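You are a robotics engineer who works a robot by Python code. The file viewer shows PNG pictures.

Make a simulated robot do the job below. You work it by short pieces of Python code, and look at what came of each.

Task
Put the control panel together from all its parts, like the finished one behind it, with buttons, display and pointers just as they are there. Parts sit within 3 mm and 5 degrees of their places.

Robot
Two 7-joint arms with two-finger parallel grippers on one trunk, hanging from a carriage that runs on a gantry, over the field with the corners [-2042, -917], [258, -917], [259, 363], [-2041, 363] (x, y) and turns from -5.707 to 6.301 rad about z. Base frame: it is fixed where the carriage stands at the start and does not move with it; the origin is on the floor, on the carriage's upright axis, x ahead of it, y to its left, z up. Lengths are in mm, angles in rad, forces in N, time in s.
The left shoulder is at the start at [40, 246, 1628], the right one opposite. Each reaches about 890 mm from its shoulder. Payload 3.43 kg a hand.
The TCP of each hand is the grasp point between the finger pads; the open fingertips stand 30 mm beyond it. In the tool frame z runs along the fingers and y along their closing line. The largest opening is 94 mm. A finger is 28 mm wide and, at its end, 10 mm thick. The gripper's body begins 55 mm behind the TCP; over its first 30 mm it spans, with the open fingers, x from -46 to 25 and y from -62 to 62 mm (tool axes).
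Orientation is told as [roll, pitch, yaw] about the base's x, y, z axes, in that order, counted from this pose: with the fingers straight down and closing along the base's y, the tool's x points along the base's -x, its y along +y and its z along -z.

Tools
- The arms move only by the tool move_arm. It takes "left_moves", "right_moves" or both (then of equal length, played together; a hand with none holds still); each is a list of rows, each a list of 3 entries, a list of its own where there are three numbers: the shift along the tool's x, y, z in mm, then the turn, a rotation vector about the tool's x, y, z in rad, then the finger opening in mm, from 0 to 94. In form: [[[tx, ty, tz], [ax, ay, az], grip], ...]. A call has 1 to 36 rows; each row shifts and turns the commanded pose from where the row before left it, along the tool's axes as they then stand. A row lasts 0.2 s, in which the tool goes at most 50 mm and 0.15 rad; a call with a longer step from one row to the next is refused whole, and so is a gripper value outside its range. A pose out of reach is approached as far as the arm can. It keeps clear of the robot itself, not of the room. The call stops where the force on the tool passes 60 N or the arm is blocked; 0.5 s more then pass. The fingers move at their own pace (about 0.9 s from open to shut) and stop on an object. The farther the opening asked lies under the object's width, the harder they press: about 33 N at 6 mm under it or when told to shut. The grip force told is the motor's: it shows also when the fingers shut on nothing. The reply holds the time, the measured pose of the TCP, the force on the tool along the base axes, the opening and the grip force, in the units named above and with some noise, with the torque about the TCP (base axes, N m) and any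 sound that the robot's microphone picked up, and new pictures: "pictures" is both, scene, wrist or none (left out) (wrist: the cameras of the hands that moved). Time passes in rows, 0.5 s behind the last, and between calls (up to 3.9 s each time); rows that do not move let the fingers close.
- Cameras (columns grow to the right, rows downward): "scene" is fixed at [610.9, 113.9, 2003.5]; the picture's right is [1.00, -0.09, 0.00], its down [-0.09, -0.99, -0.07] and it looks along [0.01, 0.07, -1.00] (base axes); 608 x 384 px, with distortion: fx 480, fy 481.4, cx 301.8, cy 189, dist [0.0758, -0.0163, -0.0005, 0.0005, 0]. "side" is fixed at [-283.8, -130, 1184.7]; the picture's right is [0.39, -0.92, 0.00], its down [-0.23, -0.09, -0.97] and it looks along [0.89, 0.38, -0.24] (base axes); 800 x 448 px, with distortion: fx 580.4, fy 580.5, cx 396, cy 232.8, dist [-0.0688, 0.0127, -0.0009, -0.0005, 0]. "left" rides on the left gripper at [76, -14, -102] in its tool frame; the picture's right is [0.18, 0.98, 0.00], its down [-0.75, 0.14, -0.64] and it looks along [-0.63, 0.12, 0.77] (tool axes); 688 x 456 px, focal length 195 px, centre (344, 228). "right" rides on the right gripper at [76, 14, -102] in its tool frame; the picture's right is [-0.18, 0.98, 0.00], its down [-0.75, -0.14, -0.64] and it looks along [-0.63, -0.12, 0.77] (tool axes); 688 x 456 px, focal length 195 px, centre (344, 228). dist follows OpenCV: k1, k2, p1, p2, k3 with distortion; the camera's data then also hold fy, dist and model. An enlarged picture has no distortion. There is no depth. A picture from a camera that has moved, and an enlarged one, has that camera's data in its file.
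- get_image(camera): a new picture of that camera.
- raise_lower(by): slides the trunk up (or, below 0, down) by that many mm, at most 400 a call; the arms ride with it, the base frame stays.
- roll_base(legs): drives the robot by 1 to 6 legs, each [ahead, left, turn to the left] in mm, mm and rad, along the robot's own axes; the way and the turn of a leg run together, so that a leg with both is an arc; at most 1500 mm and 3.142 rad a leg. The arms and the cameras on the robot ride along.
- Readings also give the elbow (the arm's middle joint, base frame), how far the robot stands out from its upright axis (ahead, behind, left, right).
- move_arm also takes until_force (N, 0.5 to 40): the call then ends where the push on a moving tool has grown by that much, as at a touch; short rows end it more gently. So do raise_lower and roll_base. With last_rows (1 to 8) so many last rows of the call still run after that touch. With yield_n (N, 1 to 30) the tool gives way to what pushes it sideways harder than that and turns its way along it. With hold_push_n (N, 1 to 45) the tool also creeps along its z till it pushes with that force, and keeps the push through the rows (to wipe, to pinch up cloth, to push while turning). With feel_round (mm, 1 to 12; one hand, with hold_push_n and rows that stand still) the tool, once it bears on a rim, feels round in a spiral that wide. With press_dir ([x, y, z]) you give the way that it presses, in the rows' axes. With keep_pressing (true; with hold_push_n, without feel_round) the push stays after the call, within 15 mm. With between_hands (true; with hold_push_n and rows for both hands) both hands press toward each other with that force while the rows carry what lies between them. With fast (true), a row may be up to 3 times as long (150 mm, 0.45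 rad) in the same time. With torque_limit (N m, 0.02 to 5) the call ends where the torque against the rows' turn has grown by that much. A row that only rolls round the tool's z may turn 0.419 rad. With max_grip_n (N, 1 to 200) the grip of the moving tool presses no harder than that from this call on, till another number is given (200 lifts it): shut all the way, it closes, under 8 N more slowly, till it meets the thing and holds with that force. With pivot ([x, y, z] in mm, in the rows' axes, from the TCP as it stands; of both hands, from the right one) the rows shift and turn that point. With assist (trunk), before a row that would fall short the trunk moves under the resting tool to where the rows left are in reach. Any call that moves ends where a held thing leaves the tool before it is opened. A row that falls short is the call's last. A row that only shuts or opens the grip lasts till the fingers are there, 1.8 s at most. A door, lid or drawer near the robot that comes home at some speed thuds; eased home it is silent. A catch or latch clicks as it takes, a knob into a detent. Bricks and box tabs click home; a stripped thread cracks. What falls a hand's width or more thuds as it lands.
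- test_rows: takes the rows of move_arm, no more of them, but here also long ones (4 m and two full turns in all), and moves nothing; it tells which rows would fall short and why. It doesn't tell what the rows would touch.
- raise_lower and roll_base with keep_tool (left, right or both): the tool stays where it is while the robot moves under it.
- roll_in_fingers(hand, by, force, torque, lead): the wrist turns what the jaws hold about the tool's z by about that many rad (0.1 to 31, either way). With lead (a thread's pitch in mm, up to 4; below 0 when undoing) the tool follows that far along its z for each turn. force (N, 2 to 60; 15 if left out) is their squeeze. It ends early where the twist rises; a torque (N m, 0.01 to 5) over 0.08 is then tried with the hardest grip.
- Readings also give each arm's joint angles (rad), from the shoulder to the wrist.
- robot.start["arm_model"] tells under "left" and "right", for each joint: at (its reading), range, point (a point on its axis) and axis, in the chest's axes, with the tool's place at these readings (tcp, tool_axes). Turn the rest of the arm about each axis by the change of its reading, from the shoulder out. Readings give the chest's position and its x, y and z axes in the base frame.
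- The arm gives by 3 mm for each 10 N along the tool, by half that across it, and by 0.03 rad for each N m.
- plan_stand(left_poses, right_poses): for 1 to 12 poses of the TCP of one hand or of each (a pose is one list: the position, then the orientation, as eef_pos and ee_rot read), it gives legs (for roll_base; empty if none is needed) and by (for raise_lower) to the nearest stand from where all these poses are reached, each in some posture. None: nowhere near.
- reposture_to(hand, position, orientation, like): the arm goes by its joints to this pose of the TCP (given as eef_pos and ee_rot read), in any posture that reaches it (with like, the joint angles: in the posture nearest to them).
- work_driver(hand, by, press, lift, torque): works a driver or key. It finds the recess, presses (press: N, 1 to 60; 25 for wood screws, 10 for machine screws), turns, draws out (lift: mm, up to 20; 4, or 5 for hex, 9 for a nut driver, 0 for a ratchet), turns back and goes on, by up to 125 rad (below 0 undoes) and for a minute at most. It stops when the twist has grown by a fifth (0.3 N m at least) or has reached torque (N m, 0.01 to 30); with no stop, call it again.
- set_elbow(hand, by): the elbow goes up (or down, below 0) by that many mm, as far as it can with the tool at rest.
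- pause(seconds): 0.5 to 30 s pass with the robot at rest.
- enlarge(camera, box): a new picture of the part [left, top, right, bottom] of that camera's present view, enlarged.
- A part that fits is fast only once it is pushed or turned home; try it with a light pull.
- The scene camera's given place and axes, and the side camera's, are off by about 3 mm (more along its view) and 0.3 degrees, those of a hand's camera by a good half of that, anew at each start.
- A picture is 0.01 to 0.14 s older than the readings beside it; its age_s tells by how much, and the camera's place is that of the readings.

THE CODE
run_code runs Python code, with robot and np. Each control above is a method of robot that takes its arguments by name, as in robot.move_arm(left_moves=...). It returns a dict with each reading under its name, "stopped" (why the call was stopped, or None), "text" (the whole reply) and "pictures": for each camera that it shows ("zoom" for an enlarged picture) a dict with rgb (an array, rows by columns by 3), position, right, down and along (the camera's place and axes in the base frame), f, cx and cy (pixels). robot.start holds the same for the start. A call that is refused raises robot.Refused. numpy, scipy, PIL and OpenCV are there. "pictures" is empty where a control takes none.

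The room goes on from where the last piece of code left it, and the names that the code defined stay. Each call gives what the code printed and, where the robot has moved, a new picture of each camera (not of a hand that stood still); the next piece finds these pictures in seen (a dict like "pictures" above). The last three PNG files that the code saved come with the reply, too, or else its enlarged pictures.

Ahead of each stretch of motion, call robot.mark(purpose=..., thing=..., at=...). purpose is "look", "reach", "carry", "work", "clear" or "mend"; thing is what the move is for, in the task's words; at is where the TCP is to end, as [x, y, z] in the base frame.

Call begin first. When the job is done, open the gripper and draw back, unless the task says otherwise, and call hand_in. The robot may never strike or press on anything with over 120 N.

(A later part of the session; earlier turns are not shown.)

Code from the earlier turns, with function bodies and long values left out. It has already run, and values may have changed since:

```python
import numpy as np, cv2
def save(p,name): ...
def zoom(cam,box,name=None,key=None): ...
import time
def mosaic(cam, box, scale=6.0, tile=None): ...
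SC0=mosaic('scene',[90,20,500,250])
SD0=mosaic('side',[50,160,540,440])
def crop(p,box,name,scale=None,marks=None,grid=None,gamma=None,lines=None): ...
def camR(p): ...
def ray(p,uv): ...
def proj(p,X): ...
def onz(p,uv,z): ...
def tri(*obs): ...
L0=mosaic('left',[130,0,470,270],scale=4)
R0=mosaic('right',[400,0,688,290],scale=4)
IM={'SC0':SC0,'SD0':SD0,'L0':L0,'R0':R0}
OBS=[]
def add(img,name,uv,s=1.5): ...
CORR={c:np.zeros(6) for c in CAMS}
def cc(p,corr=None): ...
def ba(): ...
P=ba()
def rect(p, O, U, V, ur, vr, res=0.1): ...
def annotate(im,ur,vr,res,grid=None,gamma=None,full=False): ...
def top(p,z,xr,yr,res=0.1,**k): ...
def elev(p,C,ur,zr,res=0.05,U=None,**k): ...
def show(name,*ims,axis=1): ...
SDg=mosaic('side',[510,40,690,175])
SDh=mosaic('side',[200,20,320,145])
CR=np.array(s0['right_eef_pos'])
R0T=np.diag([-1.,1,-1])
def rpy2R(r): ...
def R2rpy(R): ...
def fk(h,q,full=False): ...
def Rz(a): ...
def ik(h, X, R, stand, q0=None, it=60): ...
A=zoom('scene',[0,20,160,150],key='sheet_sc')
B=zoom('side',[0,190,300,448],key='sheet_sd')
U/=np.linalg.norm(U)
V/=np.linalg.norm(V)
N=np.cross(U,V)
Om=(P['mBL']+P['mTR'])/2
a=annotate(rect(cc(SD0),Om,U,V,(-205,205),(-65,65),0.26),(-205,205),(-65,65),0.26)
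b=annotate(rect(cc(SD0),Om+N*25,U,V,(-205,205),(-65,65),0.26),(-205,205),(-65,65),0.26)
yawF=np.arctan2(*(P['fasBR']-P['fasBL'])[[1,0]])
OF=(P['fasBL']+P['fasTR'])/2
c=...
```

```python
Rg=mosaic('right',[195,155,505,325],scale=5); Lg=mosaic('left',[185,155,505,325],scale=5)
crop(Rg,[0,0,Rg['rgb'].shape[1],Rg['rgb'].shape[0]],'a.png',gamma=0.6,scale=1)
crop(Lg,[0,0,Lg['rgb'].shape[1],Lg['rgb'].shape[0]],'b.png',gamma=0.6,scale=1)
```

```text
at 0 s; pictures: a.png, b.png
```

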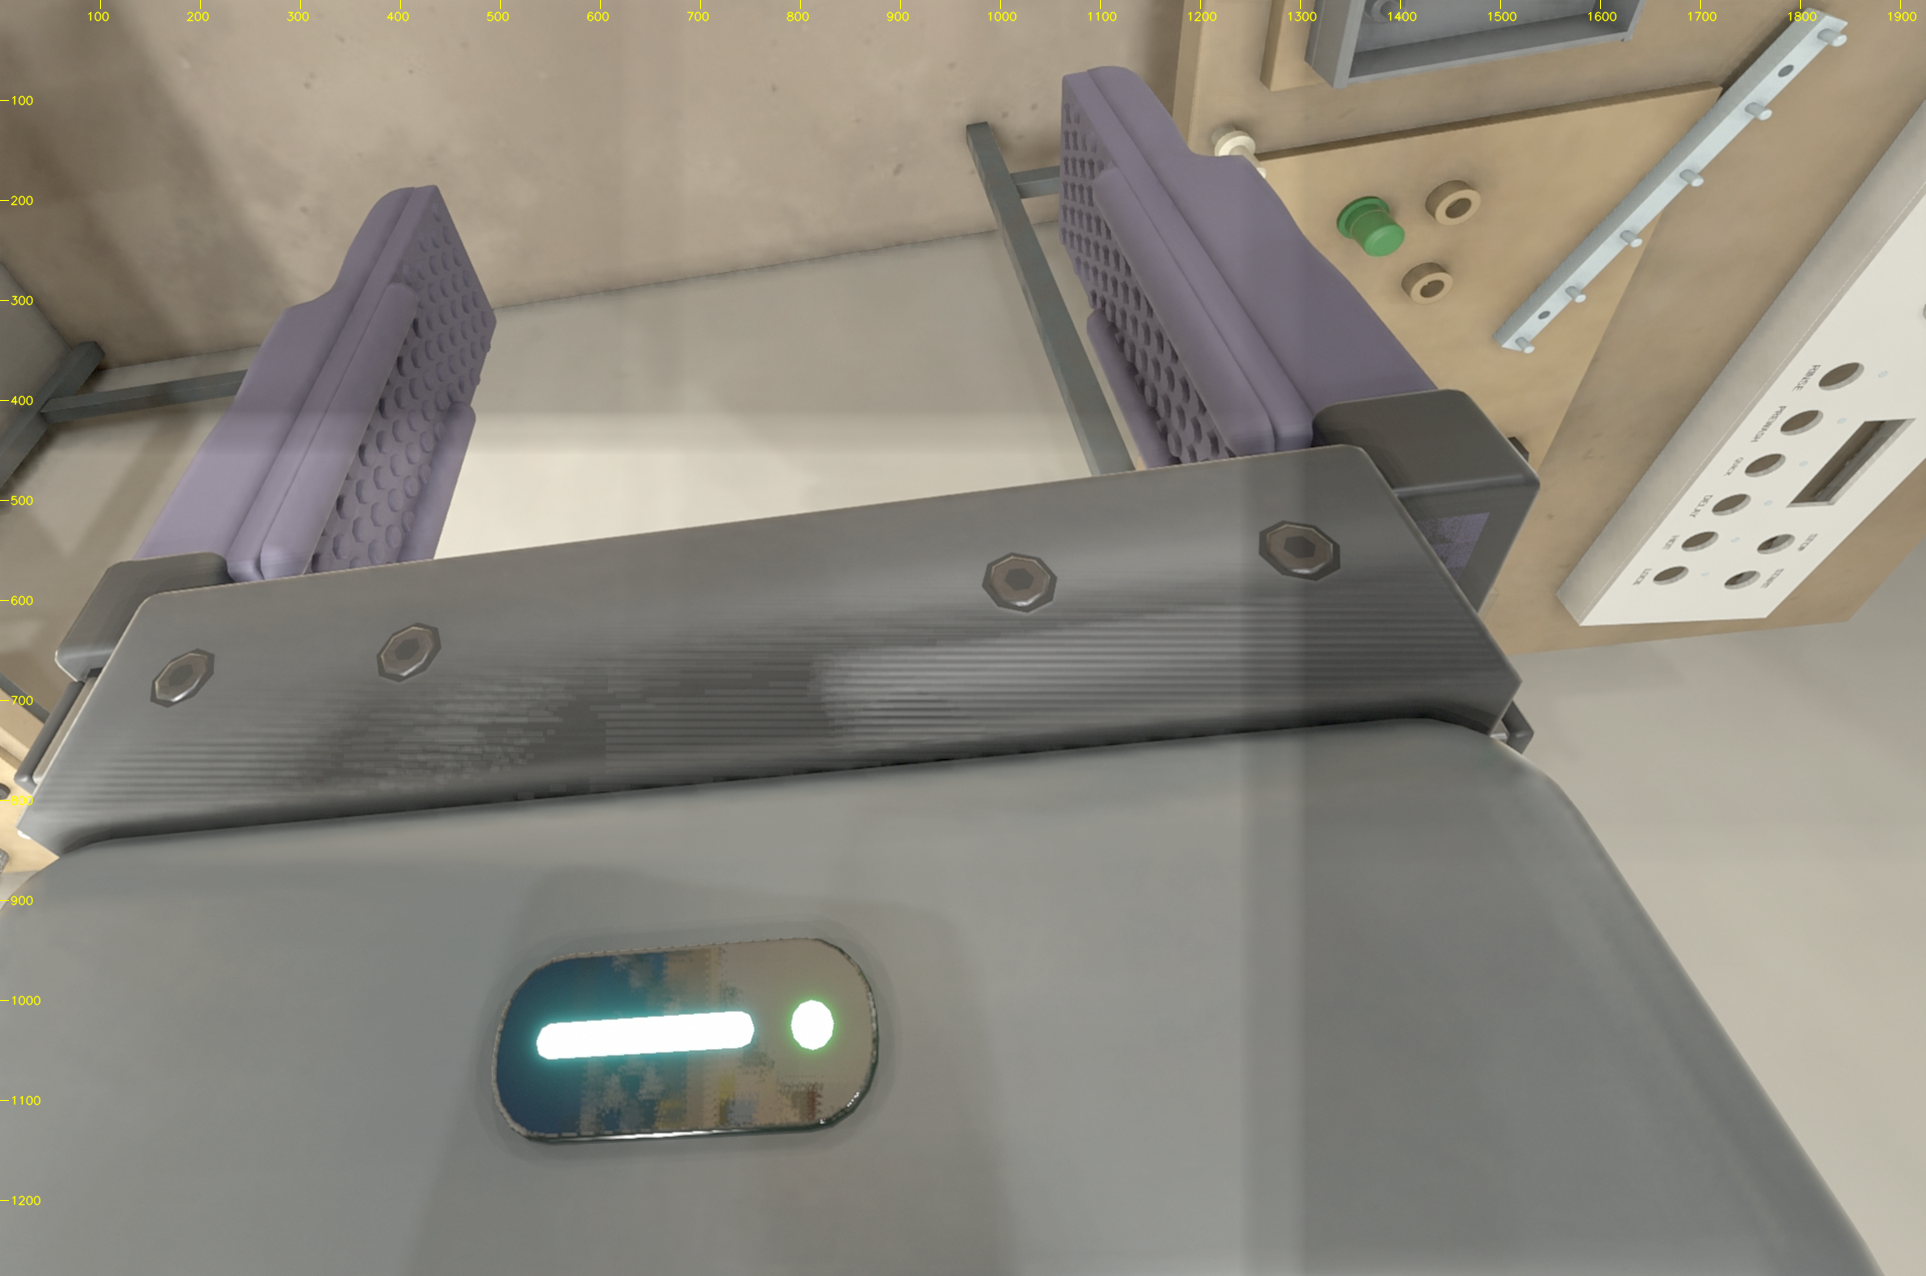

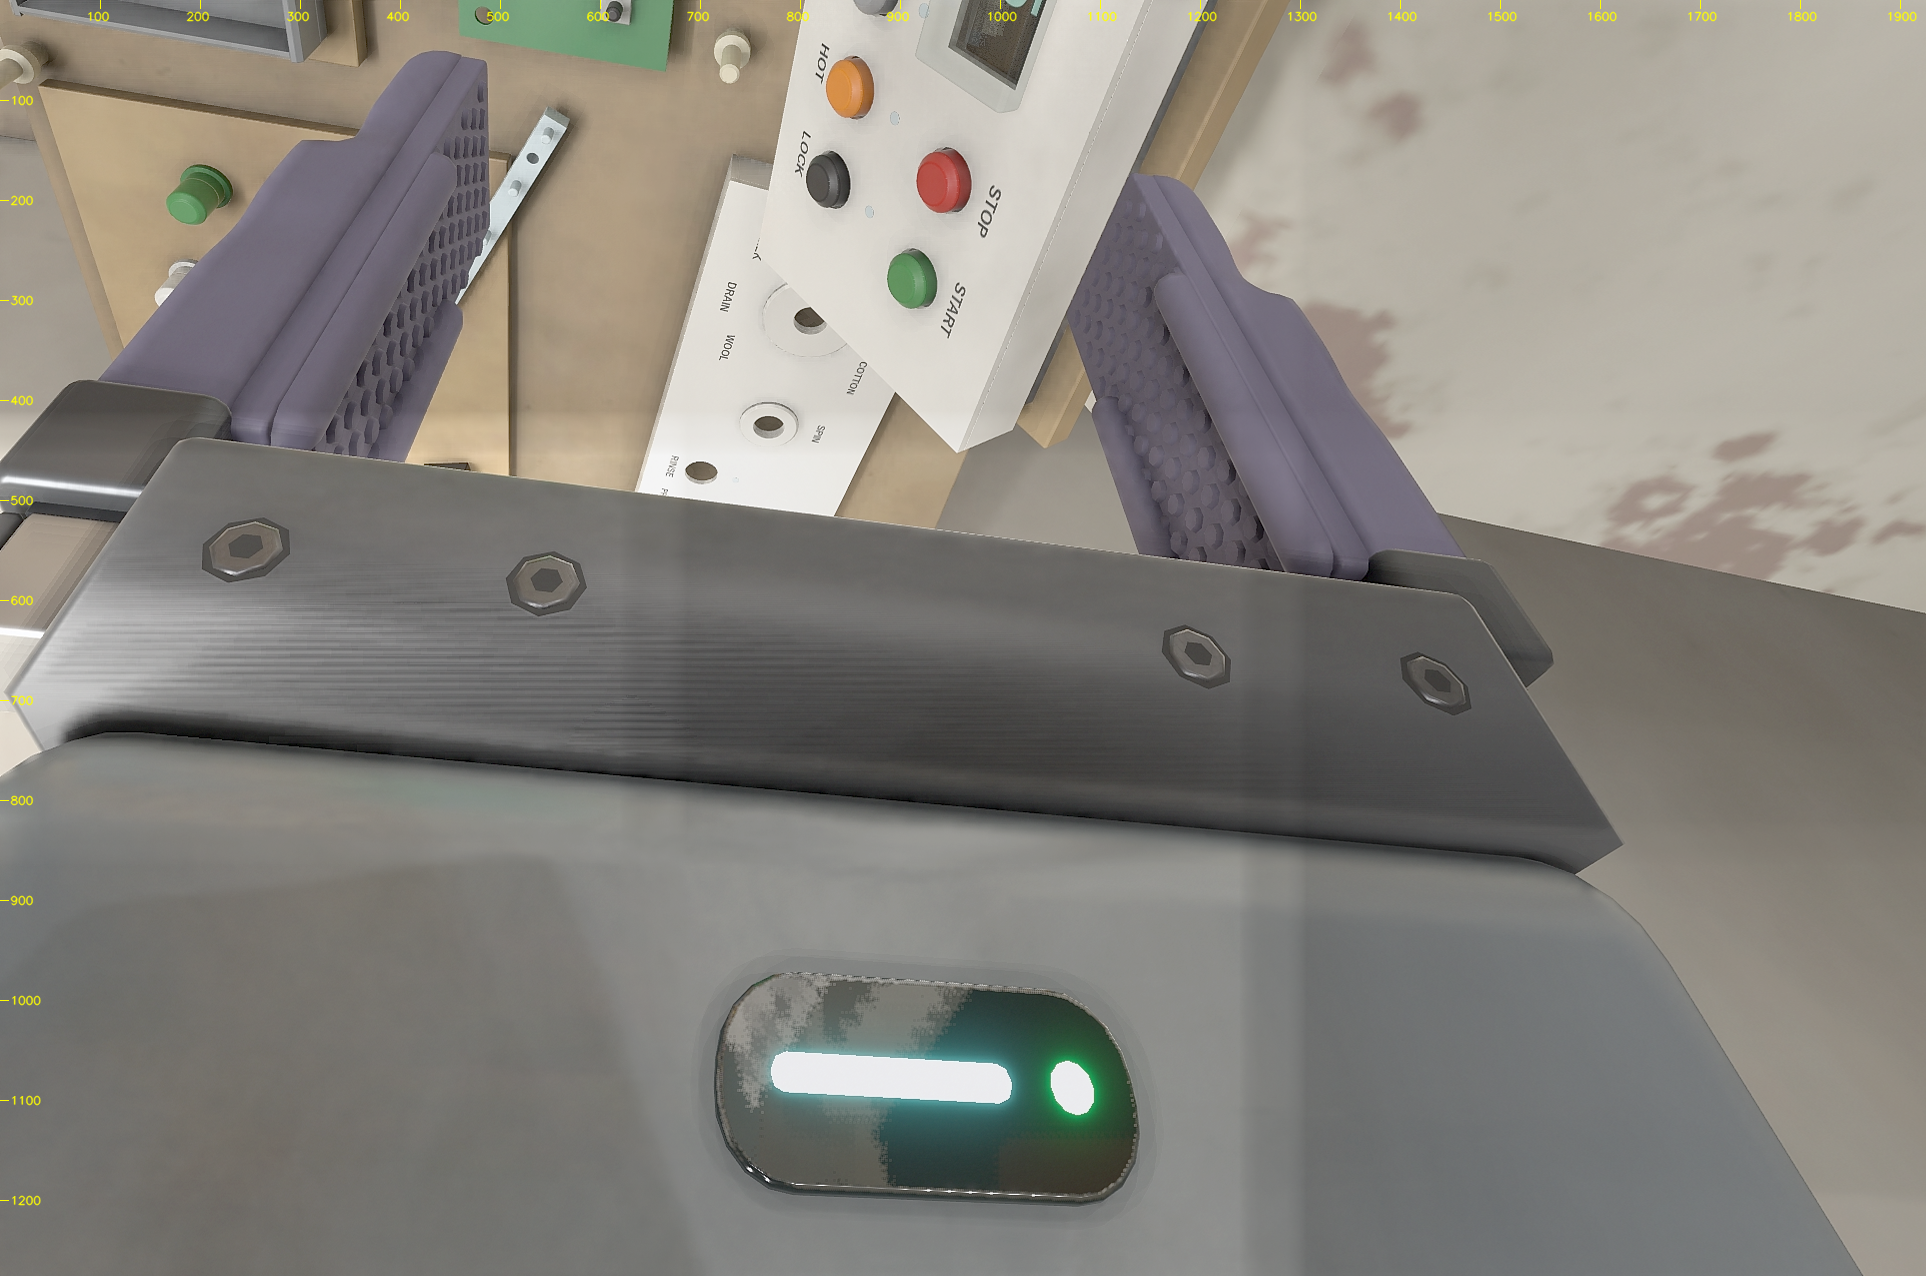

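```python
src=r'''
import numpy as np, cv2
from scipy.spatial.transform import Rotation as Rot
def rv2R(v):
    v=np.asarray(v,float); a=np.sqrt(v@v)
    K=np.array([[0,-v[2],v[1]],[v[2],0,-v[0]],[-v[1],v[0],0]])
    if a<1e-9: return np.eye(3)+K
    return np.eye(3)+np.sin(a)/a*K+(1-np.cos(a))/a/a*K@K
def ortho(R):
    U,S,Vt=np.linalg.svd(R); return U@Vt
MOUNT={'right':(np.array([76.,14,-102]),ortho(np.array([[-0.1840,0.9829,0],[-0.7536,-0.1410,-0.6420],[-0.6310,-0.1182,0.7667]]).T)),
       'left':(np.array([76.,-14,-102]),ortho(np.array([[0.1840,0.9829,0],[-0.7536,0.1410,-0.6420],[-0.6310,0.1182,0.7667]]).T))}
PR={}      # name -> array value
PRI={}     # name -> (mean, sigma)
ST={}      # stand name -> (pos,R) nominal tool pose
def setp(n,v,sig=None):
    PR[n]=np.atleast_1d(np.array(v,float))
    if sig is not None: PRI[n]=(PR[n].copy(),np.broadcast_to(np.array(sig,float),PR[n].shape).copy())
    elif n in PRI: del PRI[n]
def tool(st):
    X,R=ST[st]; e=PR[st]; return X+e[:3], rv2R(e[3:]*1e-3)@R
def campose(p):
    c=PR[p['cam']]
    if p['cam'] in MOUNT:
        X,R=tool(p['st']); m,Rm=MOUNT[p['cam']]
        return X+R@(m+c[:3]), R@rv2R(c[3:]*1e-3)@Rm
    if 'R0' not in p: p['R0']=ortho(np.array([p['right'],p['down'],p['along']],float).T)
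    return np.array(p['position'])+p['R0']@c[:3], p['R0']@rv2R(c[3:]*1e-3)
def cc(p):
    o,R=campose(p); q=dict(p); q['position']=o; q['right'],q['down'],q['along']=R.T; return q
def prj(p,X,pose=None):
    o,R=pose or campose(p); c=(X-o)@R
    return np.stack([p['cx']+p['f']*c[...,0]/c[...,2],p['cy']+p['f']*c[...,1]/c[...,2]],-1)
def body(n):
    v=PR[n]; a=v[3]*1e-3; R=np.array([[np.cos(a),-np.sin(a),0],[np.sin(a),np.cos(a),0],[0,0,1.]])
    if len(v)>4: R=R@rv2R([v[4]*1e-3,0,0])@rv2R([0,v[5]*1e-3,0])
    return v[:3],R
def W(n,L):
    X,R=body(n) if n not in ST else tool(n); return np.asarray(L,float)@R.T+X
def seg(a,b,n=12,m=0.06):
    t=np.linspace(m,1-m,n)[:,None]; return np.array(a,float)*(1-t)+np.array(b,float)*t
def circ(c,r,n=24,a0=0,a1=360):
    t=np.radians(np.linspace(a0,a1,n,endpoint=(a1-a0)<360)); return np.array(c,float)+r*np.stack([np.cos(t),np.sin(t),0*t],1)
def sil(p,n,c,r,z0,z1,side,k=8):
    # silhouette line of an upright cylinder in body n
    X,R=body(n); o=(campose(p)[0]-X)@R; dv=o[:2]-np.array(c[:2]); D=np.linalg.norm(dv); a=np.arctan2(dv[1],dv[0])+side*np.arccos(r/D)
    q=np.array(c[:2])+r*np.array([np.cos(a),np.sin(a)]); return W(n,seg([*q,z0],[*q,z1],k))
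def camang(p,n,c=(0,0)):
    X,R=body(n); o=(campose(p)[0]-X)@R; return np.degrees(np.arctan2(o[1]-c[1],o[0]-c[0]))
def measure(p,uv,rng,thr=5,closed=False,pol=0):
    t=np.gradient(uv,axis=0)
    if closed: t=np.roll(uv,-1,0)-np.roll(uv,1,0)
    else:
        t=np.gradient(uv,axis=0,edge_order=2)
    t/=np.linalg.norm(t,axis=1,keepdims=True)+1e-9; n=np.stack([-t[:,1],t[:,0]],1)
    s=np.arange(-rng-3,rng+3.01,0.25); w=np.array([-1.5,-0.75,0,0.75,1.5])
    G=(uv[:,None,None,:]+s[None,:,None,None]*n[:,None,None,:]+w[None,None,:,None]*t[:,None,None,:]).astype(np.float32)
    H,Wd=p['rgb'].shape[:2]
    ok=(G[...,0].min((1,2))>2)&(G[...,0].max((1,2))<Wd-3)&(G[...,1].min((1,2))>2)&(G[...,1].max((1,2))<H-3)
    Gf=G.reshape(len(uv),-1,2)
    v=cv2.remap(p['rgb'],Gf[...,0],Gf[...,1],cv2.INTER_LINEAR).astype(float).reshape(len(uv),len(s),len(w),3)
    ok&=(v.sum(-1).min((1,2))>0)
    v=v.mean(2)
    from scipy.ndimage import gaussian_filter1d
    g=gaussian_filter1d(v,3,axis=1,order=1)*4
    m=np.linalg.norm(g,axis=2)
    if pol: m=m*(g.sum(2)*pol>0)
    sc=m*np.exp(-0.5*(s/(rng*0.9))**2)
    pk=np.zeros_like(m,bool); pk[:,1:-1]=(m[:,1:-1]>=m[:,:-2])&(m[:,1:-1]>m[:,2:]); pk&=np.abs(s)<=rng
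    sc=np.where(pk,sc,-1); i=sc.argmax(1).clip(1,len(s)-2); r=np.arange(len(uv))
    ok&=(sc[r,i]>0)&(m[r,i]>thr)
    a,b,c=m[r,i-1],m[r,i],m[r,i+1]; off=s[i]+0.25*(0.5*(a-c)/np.minimum(a-2*b+c,-1e-9)).clip(-1,1)
    return uv+off[:,None]*n,n,ok
class F:
    def __init__(s,p,fn,uv=None,sig=0.7,closed=False,thr=4,rng=None,pol=0,tag=''):
        s.p,s.fn,s.uv,s.sig,s.closed,s.thr,s.rng,s.pol,s.tag=p,fn,uv,sig,closed,thr,rng,pol,tag; s.point=uv is not None
        if s.point: s.uv=np.array(uv,float)
    def meas(s,rng):
        if not s.point: s.uv,s.n,s.ok=measure(s.p,prj(s.p,s.fn()),s.rng or rng,s.thr,s.closed,s.pol)
    def res(s,pose=None):
        e=prj(s.p,s.fn(),pose)-s.uv
        return e.ravel()/s.sig if s.point else (e*s.n).sum(1)[s.ok]/s.sig
def solve(fs,free,rngs=(6,3,2),it=3,verbose=True,extra=None):
    idx=[]
    for n in free:
        if isinstance(n,tuple): idx+=[(n[0],i) for i in n[1]]
        else: idx+=[(n,i) for i in range(len(PR[n]))]
    def allres():
        cp={}; out=[]
        for f in fs:
            k=id(f.p)
            if k not in cp: cp[k]=campose(f.p)
            out.append(f.res(cp[k]))
        a=np.concatenate(out)
        b=[(PR[n][i]-PRI[n][0][i])/PRI[n][1][i] for n,i in idx if n in PRI]
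        if extra: b=b+list(extra())
        return a,np.array(b)
    for rng in rngs:
        if rng is not None:
            for f in fs: f.meas(rng)
        ispt=np.concatenate([np.full(len(f.res()),f.point) for f in fs])
        for k in range(it):
            a,b=allres(); r=np.r_[a,b]; J=np.zeros((len(r),len(idx)))
            for j,(n,i) in enumerate(idx):
                PR[n][i]+=0.01; J[:,j]=(np.concatenate(allres())-r)/0.01; PR[n][i]-=0.01
            c=max(1.0,(rng or 2)/2.5)
            w=np.r_[np.where(ispt,1/np.sqrt(1+(a/3)**2),1/(1+(a/c)**2)),np.ones(len(b))]
            Hs=J.T@(J*w[:,None])+1e-6*np.eye(len(idx)); dx=-np.linalg.solve(Hs,J.T@(w*r))
            for j,(n,i) in enumerate(idx): PR[n][i]+=dx[j]
    a,b=allres(); sd=np.sqrt(np.diag(np.linalg.inv(Hs)))
    if verbose:
        print('n',len(a),'median |r|',round(float(np.median(np.abs(a))),2),'prior',round(float((b**2).sum()),1))
        seen=[]
        for n,i in idx:
            if n not in seen: seen.append(n)
        for n in seen:
            if verbose is True or n in verbose: print(' ',n,np.round(PR[n],2),'+-',np.round([sd[j] for j,(m,i) in enumerate(idx) if m==n],2))
    return sd
'''
open('fw.py','w').write(src); cc_old=cc
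def plane2px(p,u,v): return proj(cc_old(p),np.array([CR[0]-14,CR[1]-u,CR[2]+v]))
sdg_pts={k:plane2px(SDg,*uv) for k,uv in dict(s40=(-42,60.1),s22=(-24,60.1),sm22=(19.9,60.1),sm40=(37.8,60.0),led=(-8.7,85.4),fpn=(-49.3,-34.1),fmn=(46.2,-34.2)).items()}
exec(src)
np.set_printoptions(precision=2,suppress=True,linewidth=160)
setp('scene',np.zeros(6),[3,3,5,5,5,5]); setp('side',np.zeros(6),[3,3,5,5,5,5])
for c in ['scene','side']: PR[c][:]=CORR[c]*[1,1,1,1e3,1e3,1e3]
setp('right',np.zeros(6),[2,2,2,3,3,3]); setp('left',np.zeros(6),[2,2,2,3,3,3])
ST['S0R']=(np.array([456.75,-78.4,1130.3]),R0T.copy()); ST['S0L']=(np.array([465.0,412.3,1145.3]),R0T.copy())
setp('S0R',np.zeros(6),[.4,.4,.4,.7,.7,.7]); setp('S0L',np.zeros(6),[.4,.4,.4,.7,.7,.7])
R0['st']=Rg['st']='S0R'; L0['st']=Lg['st']='S0L'
setp('g',[22.5,-64,40,22, 24.5,7,-89, 14,47.8,30],[3,3,2,2,3,3,3,0.5,1,0.3])
def gp(k):
    g=PR['g']
    return {'s40':[g[0],g[2],g[1]],'s22':[g[0],g[3],g[1]],'sm22':[g[0],-g[3],g[1]],'sm40':[g[0],-g[2],g[1]],'led':g[4:7],
      'fpn':[g[7],g[8],g[9]],'fmn':[g[7],-g[8],g[9]],'fpf':[-g[7],g[8],g[9]],'fmf':[-g[7],-g[8],g[9]]}[k]
FG=[]
def addg(p,st,dct,sig):
    for k,uv in dct.items(): FG.append(F(p,lambda k=k:W(st,gp(k)),uv,sig=sig*(2 if k[0]=='f' else 1),tag=k))
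addg(Rg,'S0R',dict(sm40=(180,679),sm22=(407.5,653),s22=(1019,580),s40=(1299,547),led=(812,1025),fmn=(437,185),fmf=(496,320),fpn=(1061,76)),1)
addg(Lg,'S0L',dict(sm40=(245.5,546.5),sm22=(546,580),s22=(1197,654),s40=(1437,683),led=(1072,1087.5),fmn=(486,61),fpn=(1135,174)),1)
addg(SDg,'S0R',sdg_pts,0.7)
addg(SDh,'S0L',{k:np.array(v)/1.2 for k,v in dict(s40=(191,391),s22=(261,391),sm22=(438,388),sm40=(513,387),led=(310,261),fpn=(223,849),fpf=(304,840),fmn=(604,863)).items()},0.7)
FP=[]
for k in P: setp('p_'+k,P[k])
for i,n,uv,s in OBS: FP.append(F(IM[i],lambda n=n:PR['p_'+n],uv,sig=s,tag=n))
sd=solve(FG+FP,['scene','side','right','left','S0R','S0L','g']+['p_'+k for k in P],rngs=(None,),it=5)
for f in FG: print(f.p['cam'],f.tag,f.res()*f.sig,end='; ')
```

```text
n 214 median |r| 0.31 prior 15.2
  scene [ 0.89 -0.85 -2.88  2.2  -3.53 -7.52] +- [2.25 2.53 1.65 2.22 2.05 1.15]
  side [-1.85 -1.55  0.48  1.01  2.84  2.8 ] +- [0.93 1.36 1.02 1.68 1.07 0.91]
  right [ 3.5  -0.64 -2.42 -2.36 -1.58  1.36] +- [0.31 0.1  0.37 0.73 1.76 1.01]
  left [-0.57 -1.29  0.23  1.7  -0.41  1.79] +- [0.31 0.11 0.37 0.89 1.81 1.09]
  S0R [-0.14  0.05 -0.13 -0.52 -0.13  0.48] +- [0.36 0.39 0.33 0.61 0.68 0.66]
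  S0L [ 0.13 -0.1   0.08  0.34 -0.02 -0.29] +- [0.37 0.39 0.33 0.63 0.68 0.66]
  g [ 24.36 -64.07  39.4   21.62  25.71   6.52 -89.07  13.57  47.9   30.08] +- [0.26 0.33 0.08 0.05 0.32 0.06 0.35 0.17 0.12 0.29]
  p_fasBL [604.64 406.89 864.7 ] +- [0.85 0.74 0.84]
  p_fasBR [994.41 363.38 866.67] +- [1.45 0.92 1.39]
  p_fasTL [617.5  519.89 864.88] +- [0.91 1.11 1.11]
  p_fasTR [1007.9   477.08  865.02] +- [1.52 1.08 1.44]
  p_green [659.81 170.46 870.5 ] +- [0.83 0.51 0.84]
  p_hbaseBL [178.5  118.3  850.72] +- [0.85 0.6  0.8 ]
  p_hbaseBR [587.55 118.61 851.57] +- [0.92 0.55 0.82]
  p_holeBR [553.14 299.88 858.16] +- [0.72 0.53 0.75]
  p_knobB [947.06 210.65 869.93] +- [1.34 0.79 1.34]
  p_knobS [1047.3   223.35  869.18] +- [1.55 0.88 1.53]
  p_mBL [195.49 418.77 941.17] +- [0.75 0.81 0.75]
  p_mBR [589.85 419.13 941.76] +- [0.71 0.62 0.7 ]
  p_mTR [ 589.95  484.64 1034.33] +- [0.92 0.73 0.79]
  p_padMB [383.21 146.57 866.09] +- [0.6  0.45 0.76]
  p_padMT [383.22 216.23 865.15] +- [0.6  0.44 0.63]
  p_padTR [552.95 214.07 864.96] +- [0.7  0.47 0.72]
  p_pcbBL [203.07 289.21 857.42] +- [0.81 0.72 0.79]
  p_pcbBR [562.89 290.43 857.11] +- [0.73 0.53 0.76]
  p_pcbTL [203.22 373.39 857.78] +- [0.8 0.8 0.8]
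  p_pcbTR [562.42 373.82 858.17] +- [0.75 0.6  0.77]
  p_red [860.75 148.75 871.79] +- [1.19 0.7  1.18]
  p_rinse [791.11 416.66 865.62] +- [1.09 0.78 1.05]
  p_sh1 [550.97 400.06 877.34] +- [0.72 0.62 0.74]
  p_sh2 [610.94 106.38 877.53] +- [0.79 0.5  0.78]
  p_spin [746.18 448.03 868.25] +- [1.03 0.79 0.99]
  p_trayBR [1051.97  107.98  847.64] +- [1.57 0.85 1.54]
right sm40 [ 0.38 -1.21]; right sm22 [-0.49 -1.45]; right s22 [-0.14  0.7 ]; right s40 [0.21 1.24]; right led [0.17 0.23]; right fmn [-1.82  0.1 ]; right fmf [-0.43  0.94]; right fpn [ 1.1  -0.47]; left sm40 [-0.05  0.09]; left sm22 [-0.16  0.74]; left s22 [0.37 0.8 ]; left s40 [ 0.3  -0.93]; left led [-0.29 -0.42]; left fmn [ 1.15 -0.3 ]; left fpn [-2.8  -1.37]; side s40 [ 0.14 -0.06]; side s22 [0.2  0.09]; side sm22 [-0.42  0.45]; side sm40 [0.25 0.05]; side led [-0.2  -0.25]; side fpn [ 0.13 -0.71]; side fmn [ 0.83 -0.55]; side s40 [-0.32  0.54]; side s22 [ 0.3  -0.32]; side sm22 [0.05 0.03]; side sm40 [-0.23 -0.04]; side led [-0.21 -0.48]; side fpn [0.86 0.42]; side fpf [-0.35  0.28]; side fmn [-0.28  0.03];
at 0 s; pictures: none, as the robot has not moved
```

```python
setp('pcb',[382.9,331.7,857.6,2]); setp('pd',[180,42,1.6,3.6,6,2.5],[1,1,0.3,0.3,0.3,1])
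setp('fas',[806.2,441.9,865.3,-110]); setp('fd',[196.8,56.8,24,9.2,34,13,2],[1,1,2,.5,.5,.5,.2])
setp('mod',[392.6,451.7,987.7,0,954,0])
setp('hou',[383.1,181.6,865.3,0]); setp('hd',[6,35,32],[.3,1,1])
SW=[(-12+32*i,-26) for i in range(6)]+[(122,20),(156,20)]
def rect_feats(p,n,hx,hy,z,c=(0,0),sides='NESW',k=14,**kw):
    out=[]
    for s_ in sides:
        a,b={'N':((-1,1),(1,1)),'E':((1,1),(1,-1)),'S':((1,-1),(-1,-1)),'W':((-1,-1),(-1,1))}[s_]
        out.append(F(p,lambda a=a,b=b:W(n,seg([c[0]+a[0]*hx(),c[1]+a[1]*hy(),z()],[c[0]+b[0]*hx(),c[1]+b[1]*hy(),z()],k,0.04 if k>6 else 0.2)),tag=n+s_,**kw))
    return out
def pcb_feats(p,n='pcb',plates=range(8),outline=True,holes=True,sig=0.7):
    pd=lambda i:(lambda:PR['pd'][i]); out=[]
    if outline: out+=rect_feats(p,n,pd(0),pd(1),lambda:0,k=24,sig=sig)
    if holes:
        for c in [(-170,30),(-170,-14),(170,-32)]: out.append(F(p,lambda c=c:W(n,circ([*c,0],PR['pd'][3],12)),closed=True,tag='hole',sig=sig))
    for i in plates: out+=rect_feats(p,n,pd(4),pd(4),pd(5),c=SW[i],k=3,sig=sig)
    return out
def fas_feats(p,n='fas',holes=True,window=True,dots=True,sig=0.7,sides='NESW'):
    fd=lambda i:(lambda:PR['fd'][i]); out=rect_feats(p,n,fd(0),fd(1),lambda:0,k=24,sig=sig,sides=sides)
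    if window: out+=rect_feats(p,n,fd(4),fd(5),lambda:0,c=(55,19),k=6,sig=sig)
    if holes:
        for c in SW: out.append(F(p,lambda c=c:W(n,circ([*c,0],PR['fd'][3],10)),closed=True,tag='bh',sig=sig*1.5))
    if dots:
        for c in SW[:6]: out.append(F(p,lambda c=c:W(n,circ([c[0],-6,0.1],PR['fd'][6],8)),closed=True,tag='dot',thr=2,sig=sig))
    return out
def hou_feats(p,which=(0,1,2),sig=0.7):
    out=[]
    for i in which:
        out.append(F(p,lambda i=i:W('hou',circ([(0,PR['hd'][1],0),(0,-PR['hd'][1],0),(170,PR['hd'][2],0)][i],PR['hd'][0],16)),closed=True,thr=2,tag='pad',sig=sig))
    return out
def overlay(p,fs,box,name,scale=None,gamma=0.8):
    L=[prj(p,f.fn()) for f in fs if f.p is p and not f.point]
    crop(p,box,name,scale=scale,lines=[l for l in L if np.abs(l).max()<1e4],gamma=gamma)
FE=pcb_feats(SC0)+pcb_feats(SD0)+pcb_feats(L0)+pcb_feats(R0)
FE+=fas_feats(SC0)+fas_feats(R0)+fas_feats(SD0,holes=False,dots=False)
FE+=fas_feats(SD0,'mod',holes=False,window=False)+fas_feats(L0,'mod',holes=False,window=False)+fas_feats(SC0,'mod',holes=False,window=False,sides='ES')
FE+=hou_feats(SC0)+hou_feats(SD0,(0,2))+hou_feats(L0)+hou_feats(R0,(0,2))
FP2=[f for f in FP if f.tag in ('sh1','sh2','hbaseBL','hbaseBR')]
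t=time.time()
sd=solve(FG+FE+FP2,['scene','side','right','left','S0R','S0L','g','pcb','pd','fas','fd','mod','hou','hd','p_sh1','p_sh2','p_hbaseBL','p_hbaseBR'],rngs=(5,3,2),it=2)
print(time.time()-t)
overlay(SD0,FE,[1250,600,2500,1100],'a.png',scale=1.3); overlay(R0,FE,[350,0,1150,1150],'b.png',scale=1.1); overlay(SC0,FE,[150,150,2250,1250],'c.png',scale=0.9)
```

```text
n 1924 median |r| 0.25 prior 17.5
  scene [-1.69 -1.54 -3.9   1.67 -0.89 -6.29] +- [0.53 0.93 0.47 0.8  0.37 0.79]
  side [-1.96 -2.36 -0.28 -0.19  3.11  2.63] +- [0.69 0.44 0.4  0.19 0.78 0.35]
  right [ 3.58 -0.58 -2.62 -1.96 -1.27  1.44] +- [0.22 0.08 0.33 0.59 0.69 0.89]
  left [-0.55 -1.45  0.03  0.78  0.62  0.45] +- [0.22 0.08 0.33 0.63 0.77 0.88]
  S0R [-0.19 -0.17  0.   -0.73 -0.14  0.52] +- [0.34 0.29 0.3  0.55 0.66 0.65]
  S0L [ 0.22  0.11 -0.07  0.33  0.06 -0.18] +- [0.34 0.29 0.3  0.57 0.66 0.65]
  g [ 24.32 -64.15  39.49  21.67  25.55   6.55 -89.18  13.6   47.95  30.1 ] +- [0.21 0.32 0.06 0.04 0.25 0.05 0.32 0.17 0.11 0.29]
  pcb [383.25 332.15 857.38  -0.1 ] +- [0.38 0.31 0.43 0.81]
  pd [180.01  41.94   1.6    3.6    5.88   2.8 ] +- [0.04 0.03 0.3  0.03 0.02 0.03]
  fas [ 807.14  442.25  864.38 -111.4 ] +- [0.43 0.43 0.44 0.83]
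  fd [197.21  57.04  24.     9.09  33.8   12.86   2.05] +- [0.05 0.02 2.   0.05 0.09 0.09 0.02]
  mod [393.36 452.22 987.54  -0.52 958.8    1.1 ] +- [0.41 0.3  0.43 0.87 0.71 0.4 ]
  hou [383.24 181.03 865.45   1.63] +- [0.36 0.31 0.43 1.39]
  hd [ 5.75 35.08 32.81] +- [0.02 0.05 0.21]
  p_sh1 [551.16 400.51 876.69] +- [0.49 0.46 0.56]
  p_sh2 [611.45 106.44 876.75] +- [0.53 0.44 0.58]
  p_hbaseBL [178.82 118.55 850.21] +- [0.58 0.49 0.58]
  p_hbaseBR [587.93 118.49 851.02] +- [0.68 0.49 0.65]
22.62775230407715
at 0 s; pictures: a.png, b.png, c.png
```

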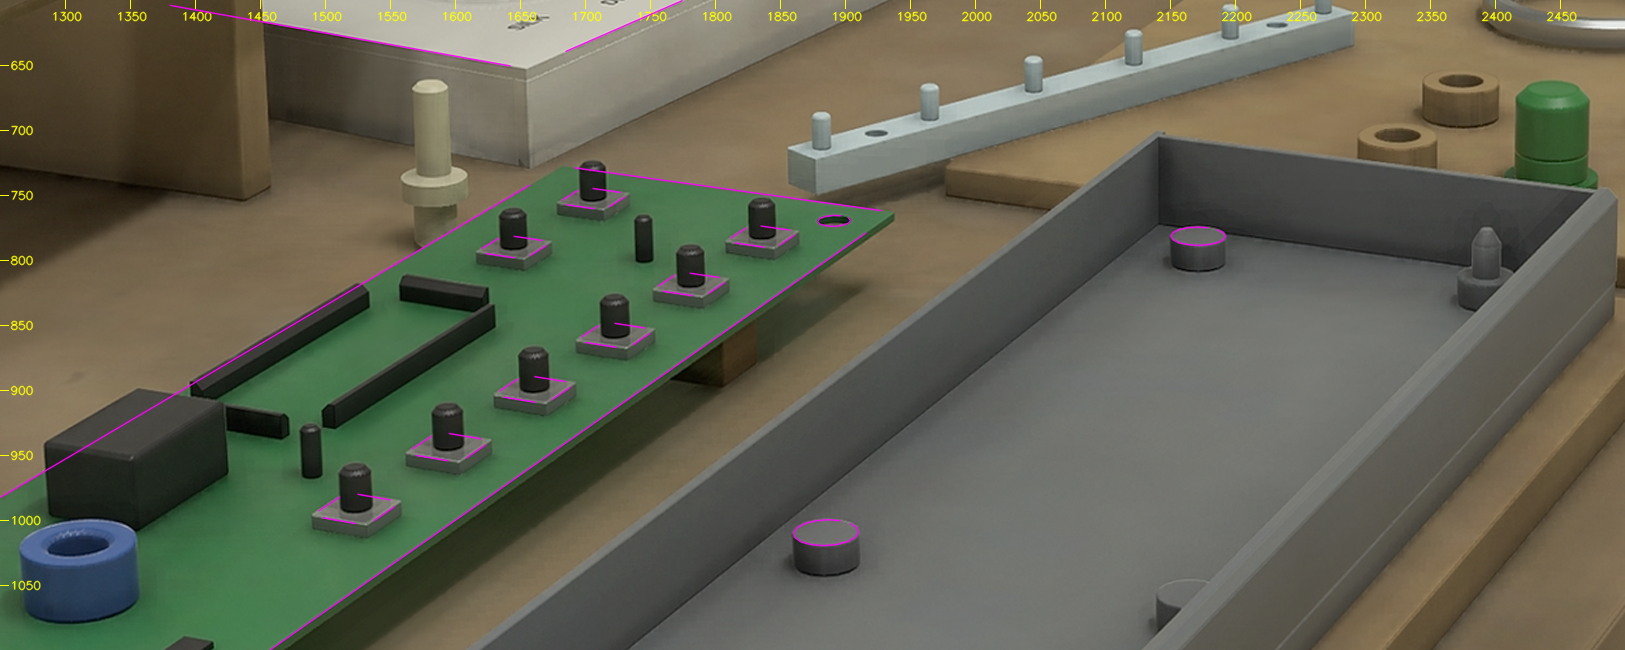

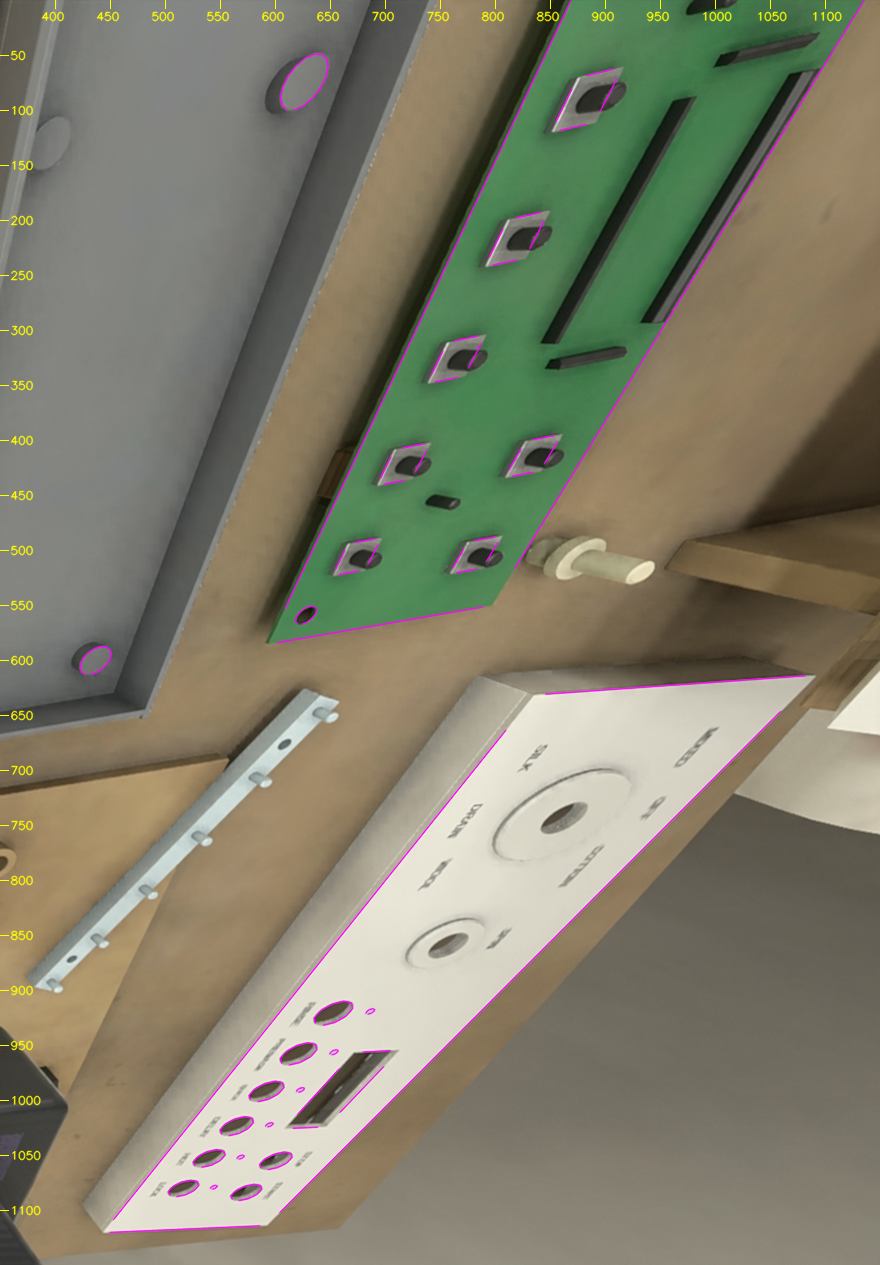

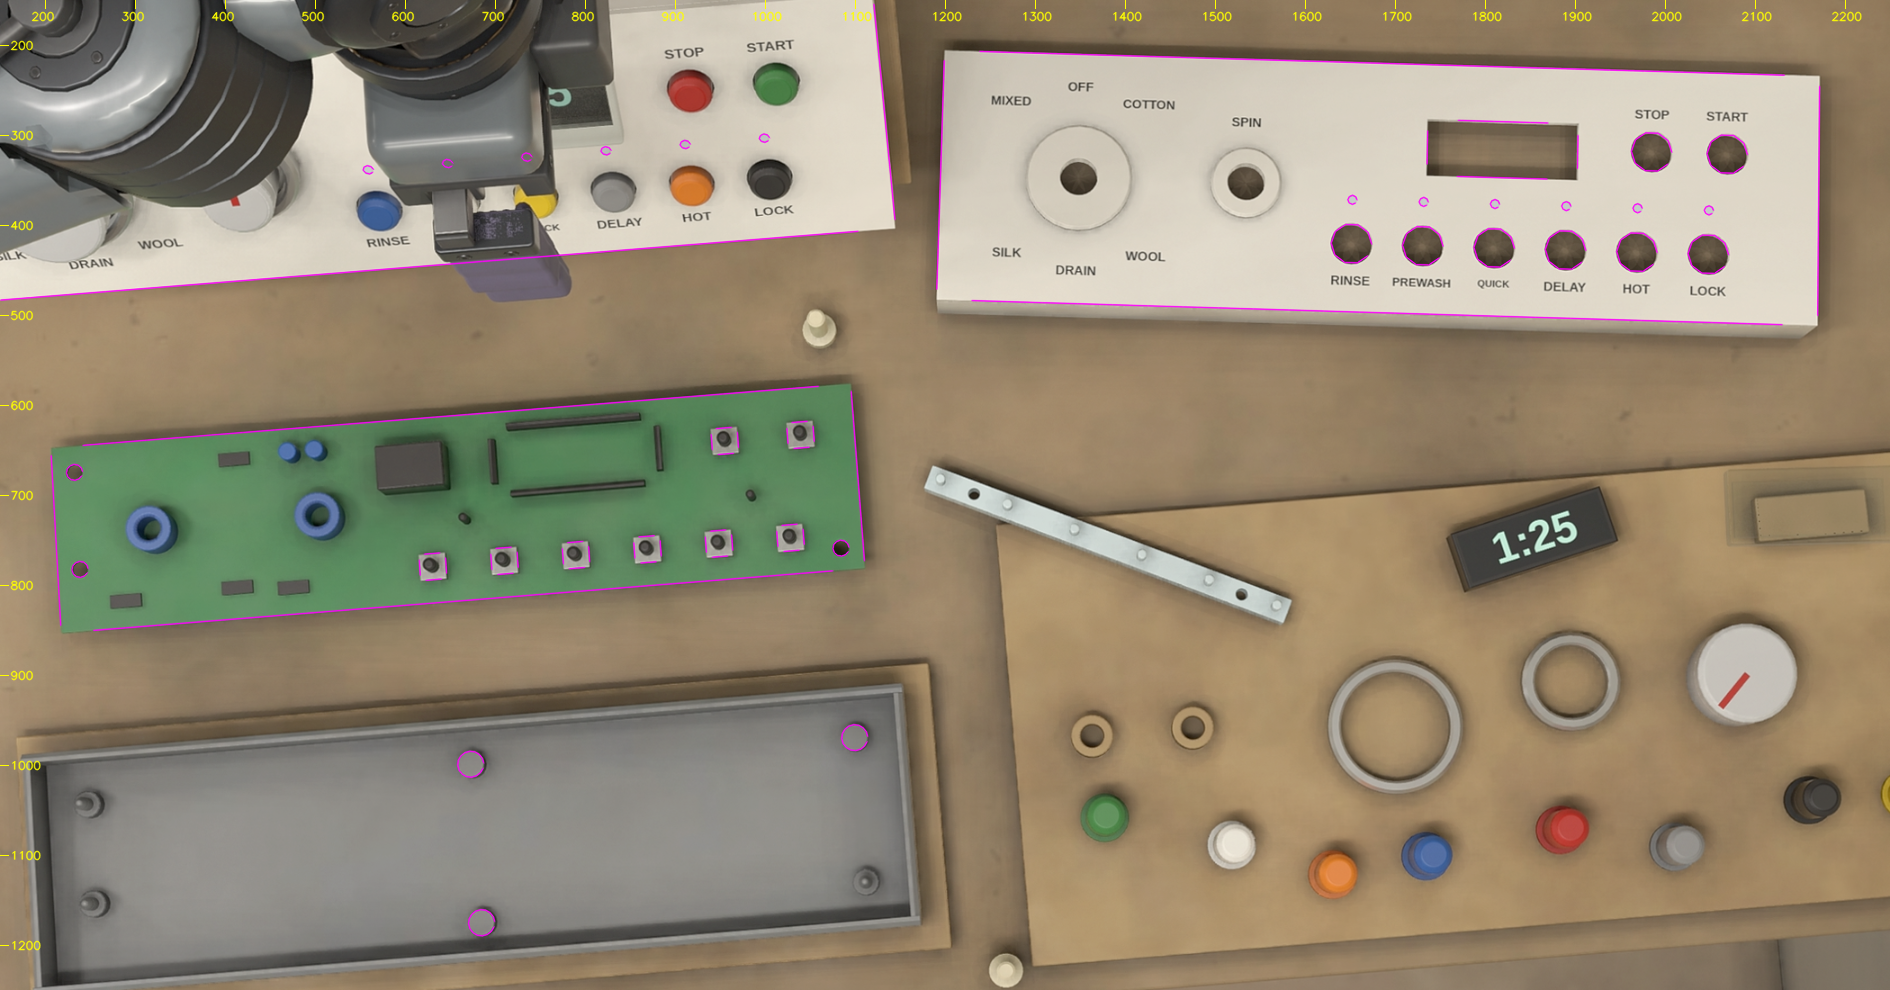

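```python
def Wp(n,x,y,z=0): return W(n,[x,y,z])
def elevrel(p,C,ur,zr,res=0.05,z0=0,**k):
    q=cc(p); d_=np.array([C[0],C[1],0])-q['position']*[1,1,0]; d_/=np.linalg.norm(d_); U=np.array([d_[1],-d_[0],0])
    return annotate(rect(q,[C[0],C[1],z0],U,[0,0,1],ur,zr,res),ur,zr,res,**k)
zp=PR['pcb'][2]
kw=dict(full=True,grid=2,gamma=0.6)
row1=[elevrel(SD0,Wp('pcb',-12,-26),(-9,9),(-5,20),0.05,zp,**kw),elevrel(SD0,Wp('pcb',4,-6),(-6,6),(-5,20),0.05,zp,**kw),elevrel(SD0,Wp('pcb',-135,0),(-14,14),(-5,20),0.05,zp,**kw),elevrel(SD0,Wp('pcb',-32,9),(-10,10),(-5,20),0.05,zp,**kw)]
zh=PR['hou'][2]
row2=[elevrel(SD0,Wp('hou',170,-32),(-9,9),(-10,20),0.05,zh,**kw),elevrel(SD0,Wp('hou',-194,-53),(-12,12),(-18,18),0.06,zh,**kw),elevrel(SD0,Wp('pcb',25,3),(-10,10),(-5,20),0.05,zp,**kw),elevrel(SD0,Wp('fas',-197,-57),(-10,10),(-28,4),0.055,PR['fas'][2],**kw)]
show('a.png',*row1); show('b.png',*row2)
def toprel(p,n,z,xr,yr,res,**k):
    X,R=body(n); return annotate(rect(cc(p),X+R[:,2]*z,R[:,0],R[:,1],xr,yr,res),xr,yr,res,**k)
show('c.png',toprel(SC0,'pcb',0,(-50,110),(-15,45),0.1,gamma=0.6,grid=5,full=True),toprel(L0,'pcb',0,(-50,110),(-15,45),0.1,gamma=0.6,grid=5,full=True),axis=0)
```

```text
at 0 s; pictures: a.png, b.png, c.png
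```

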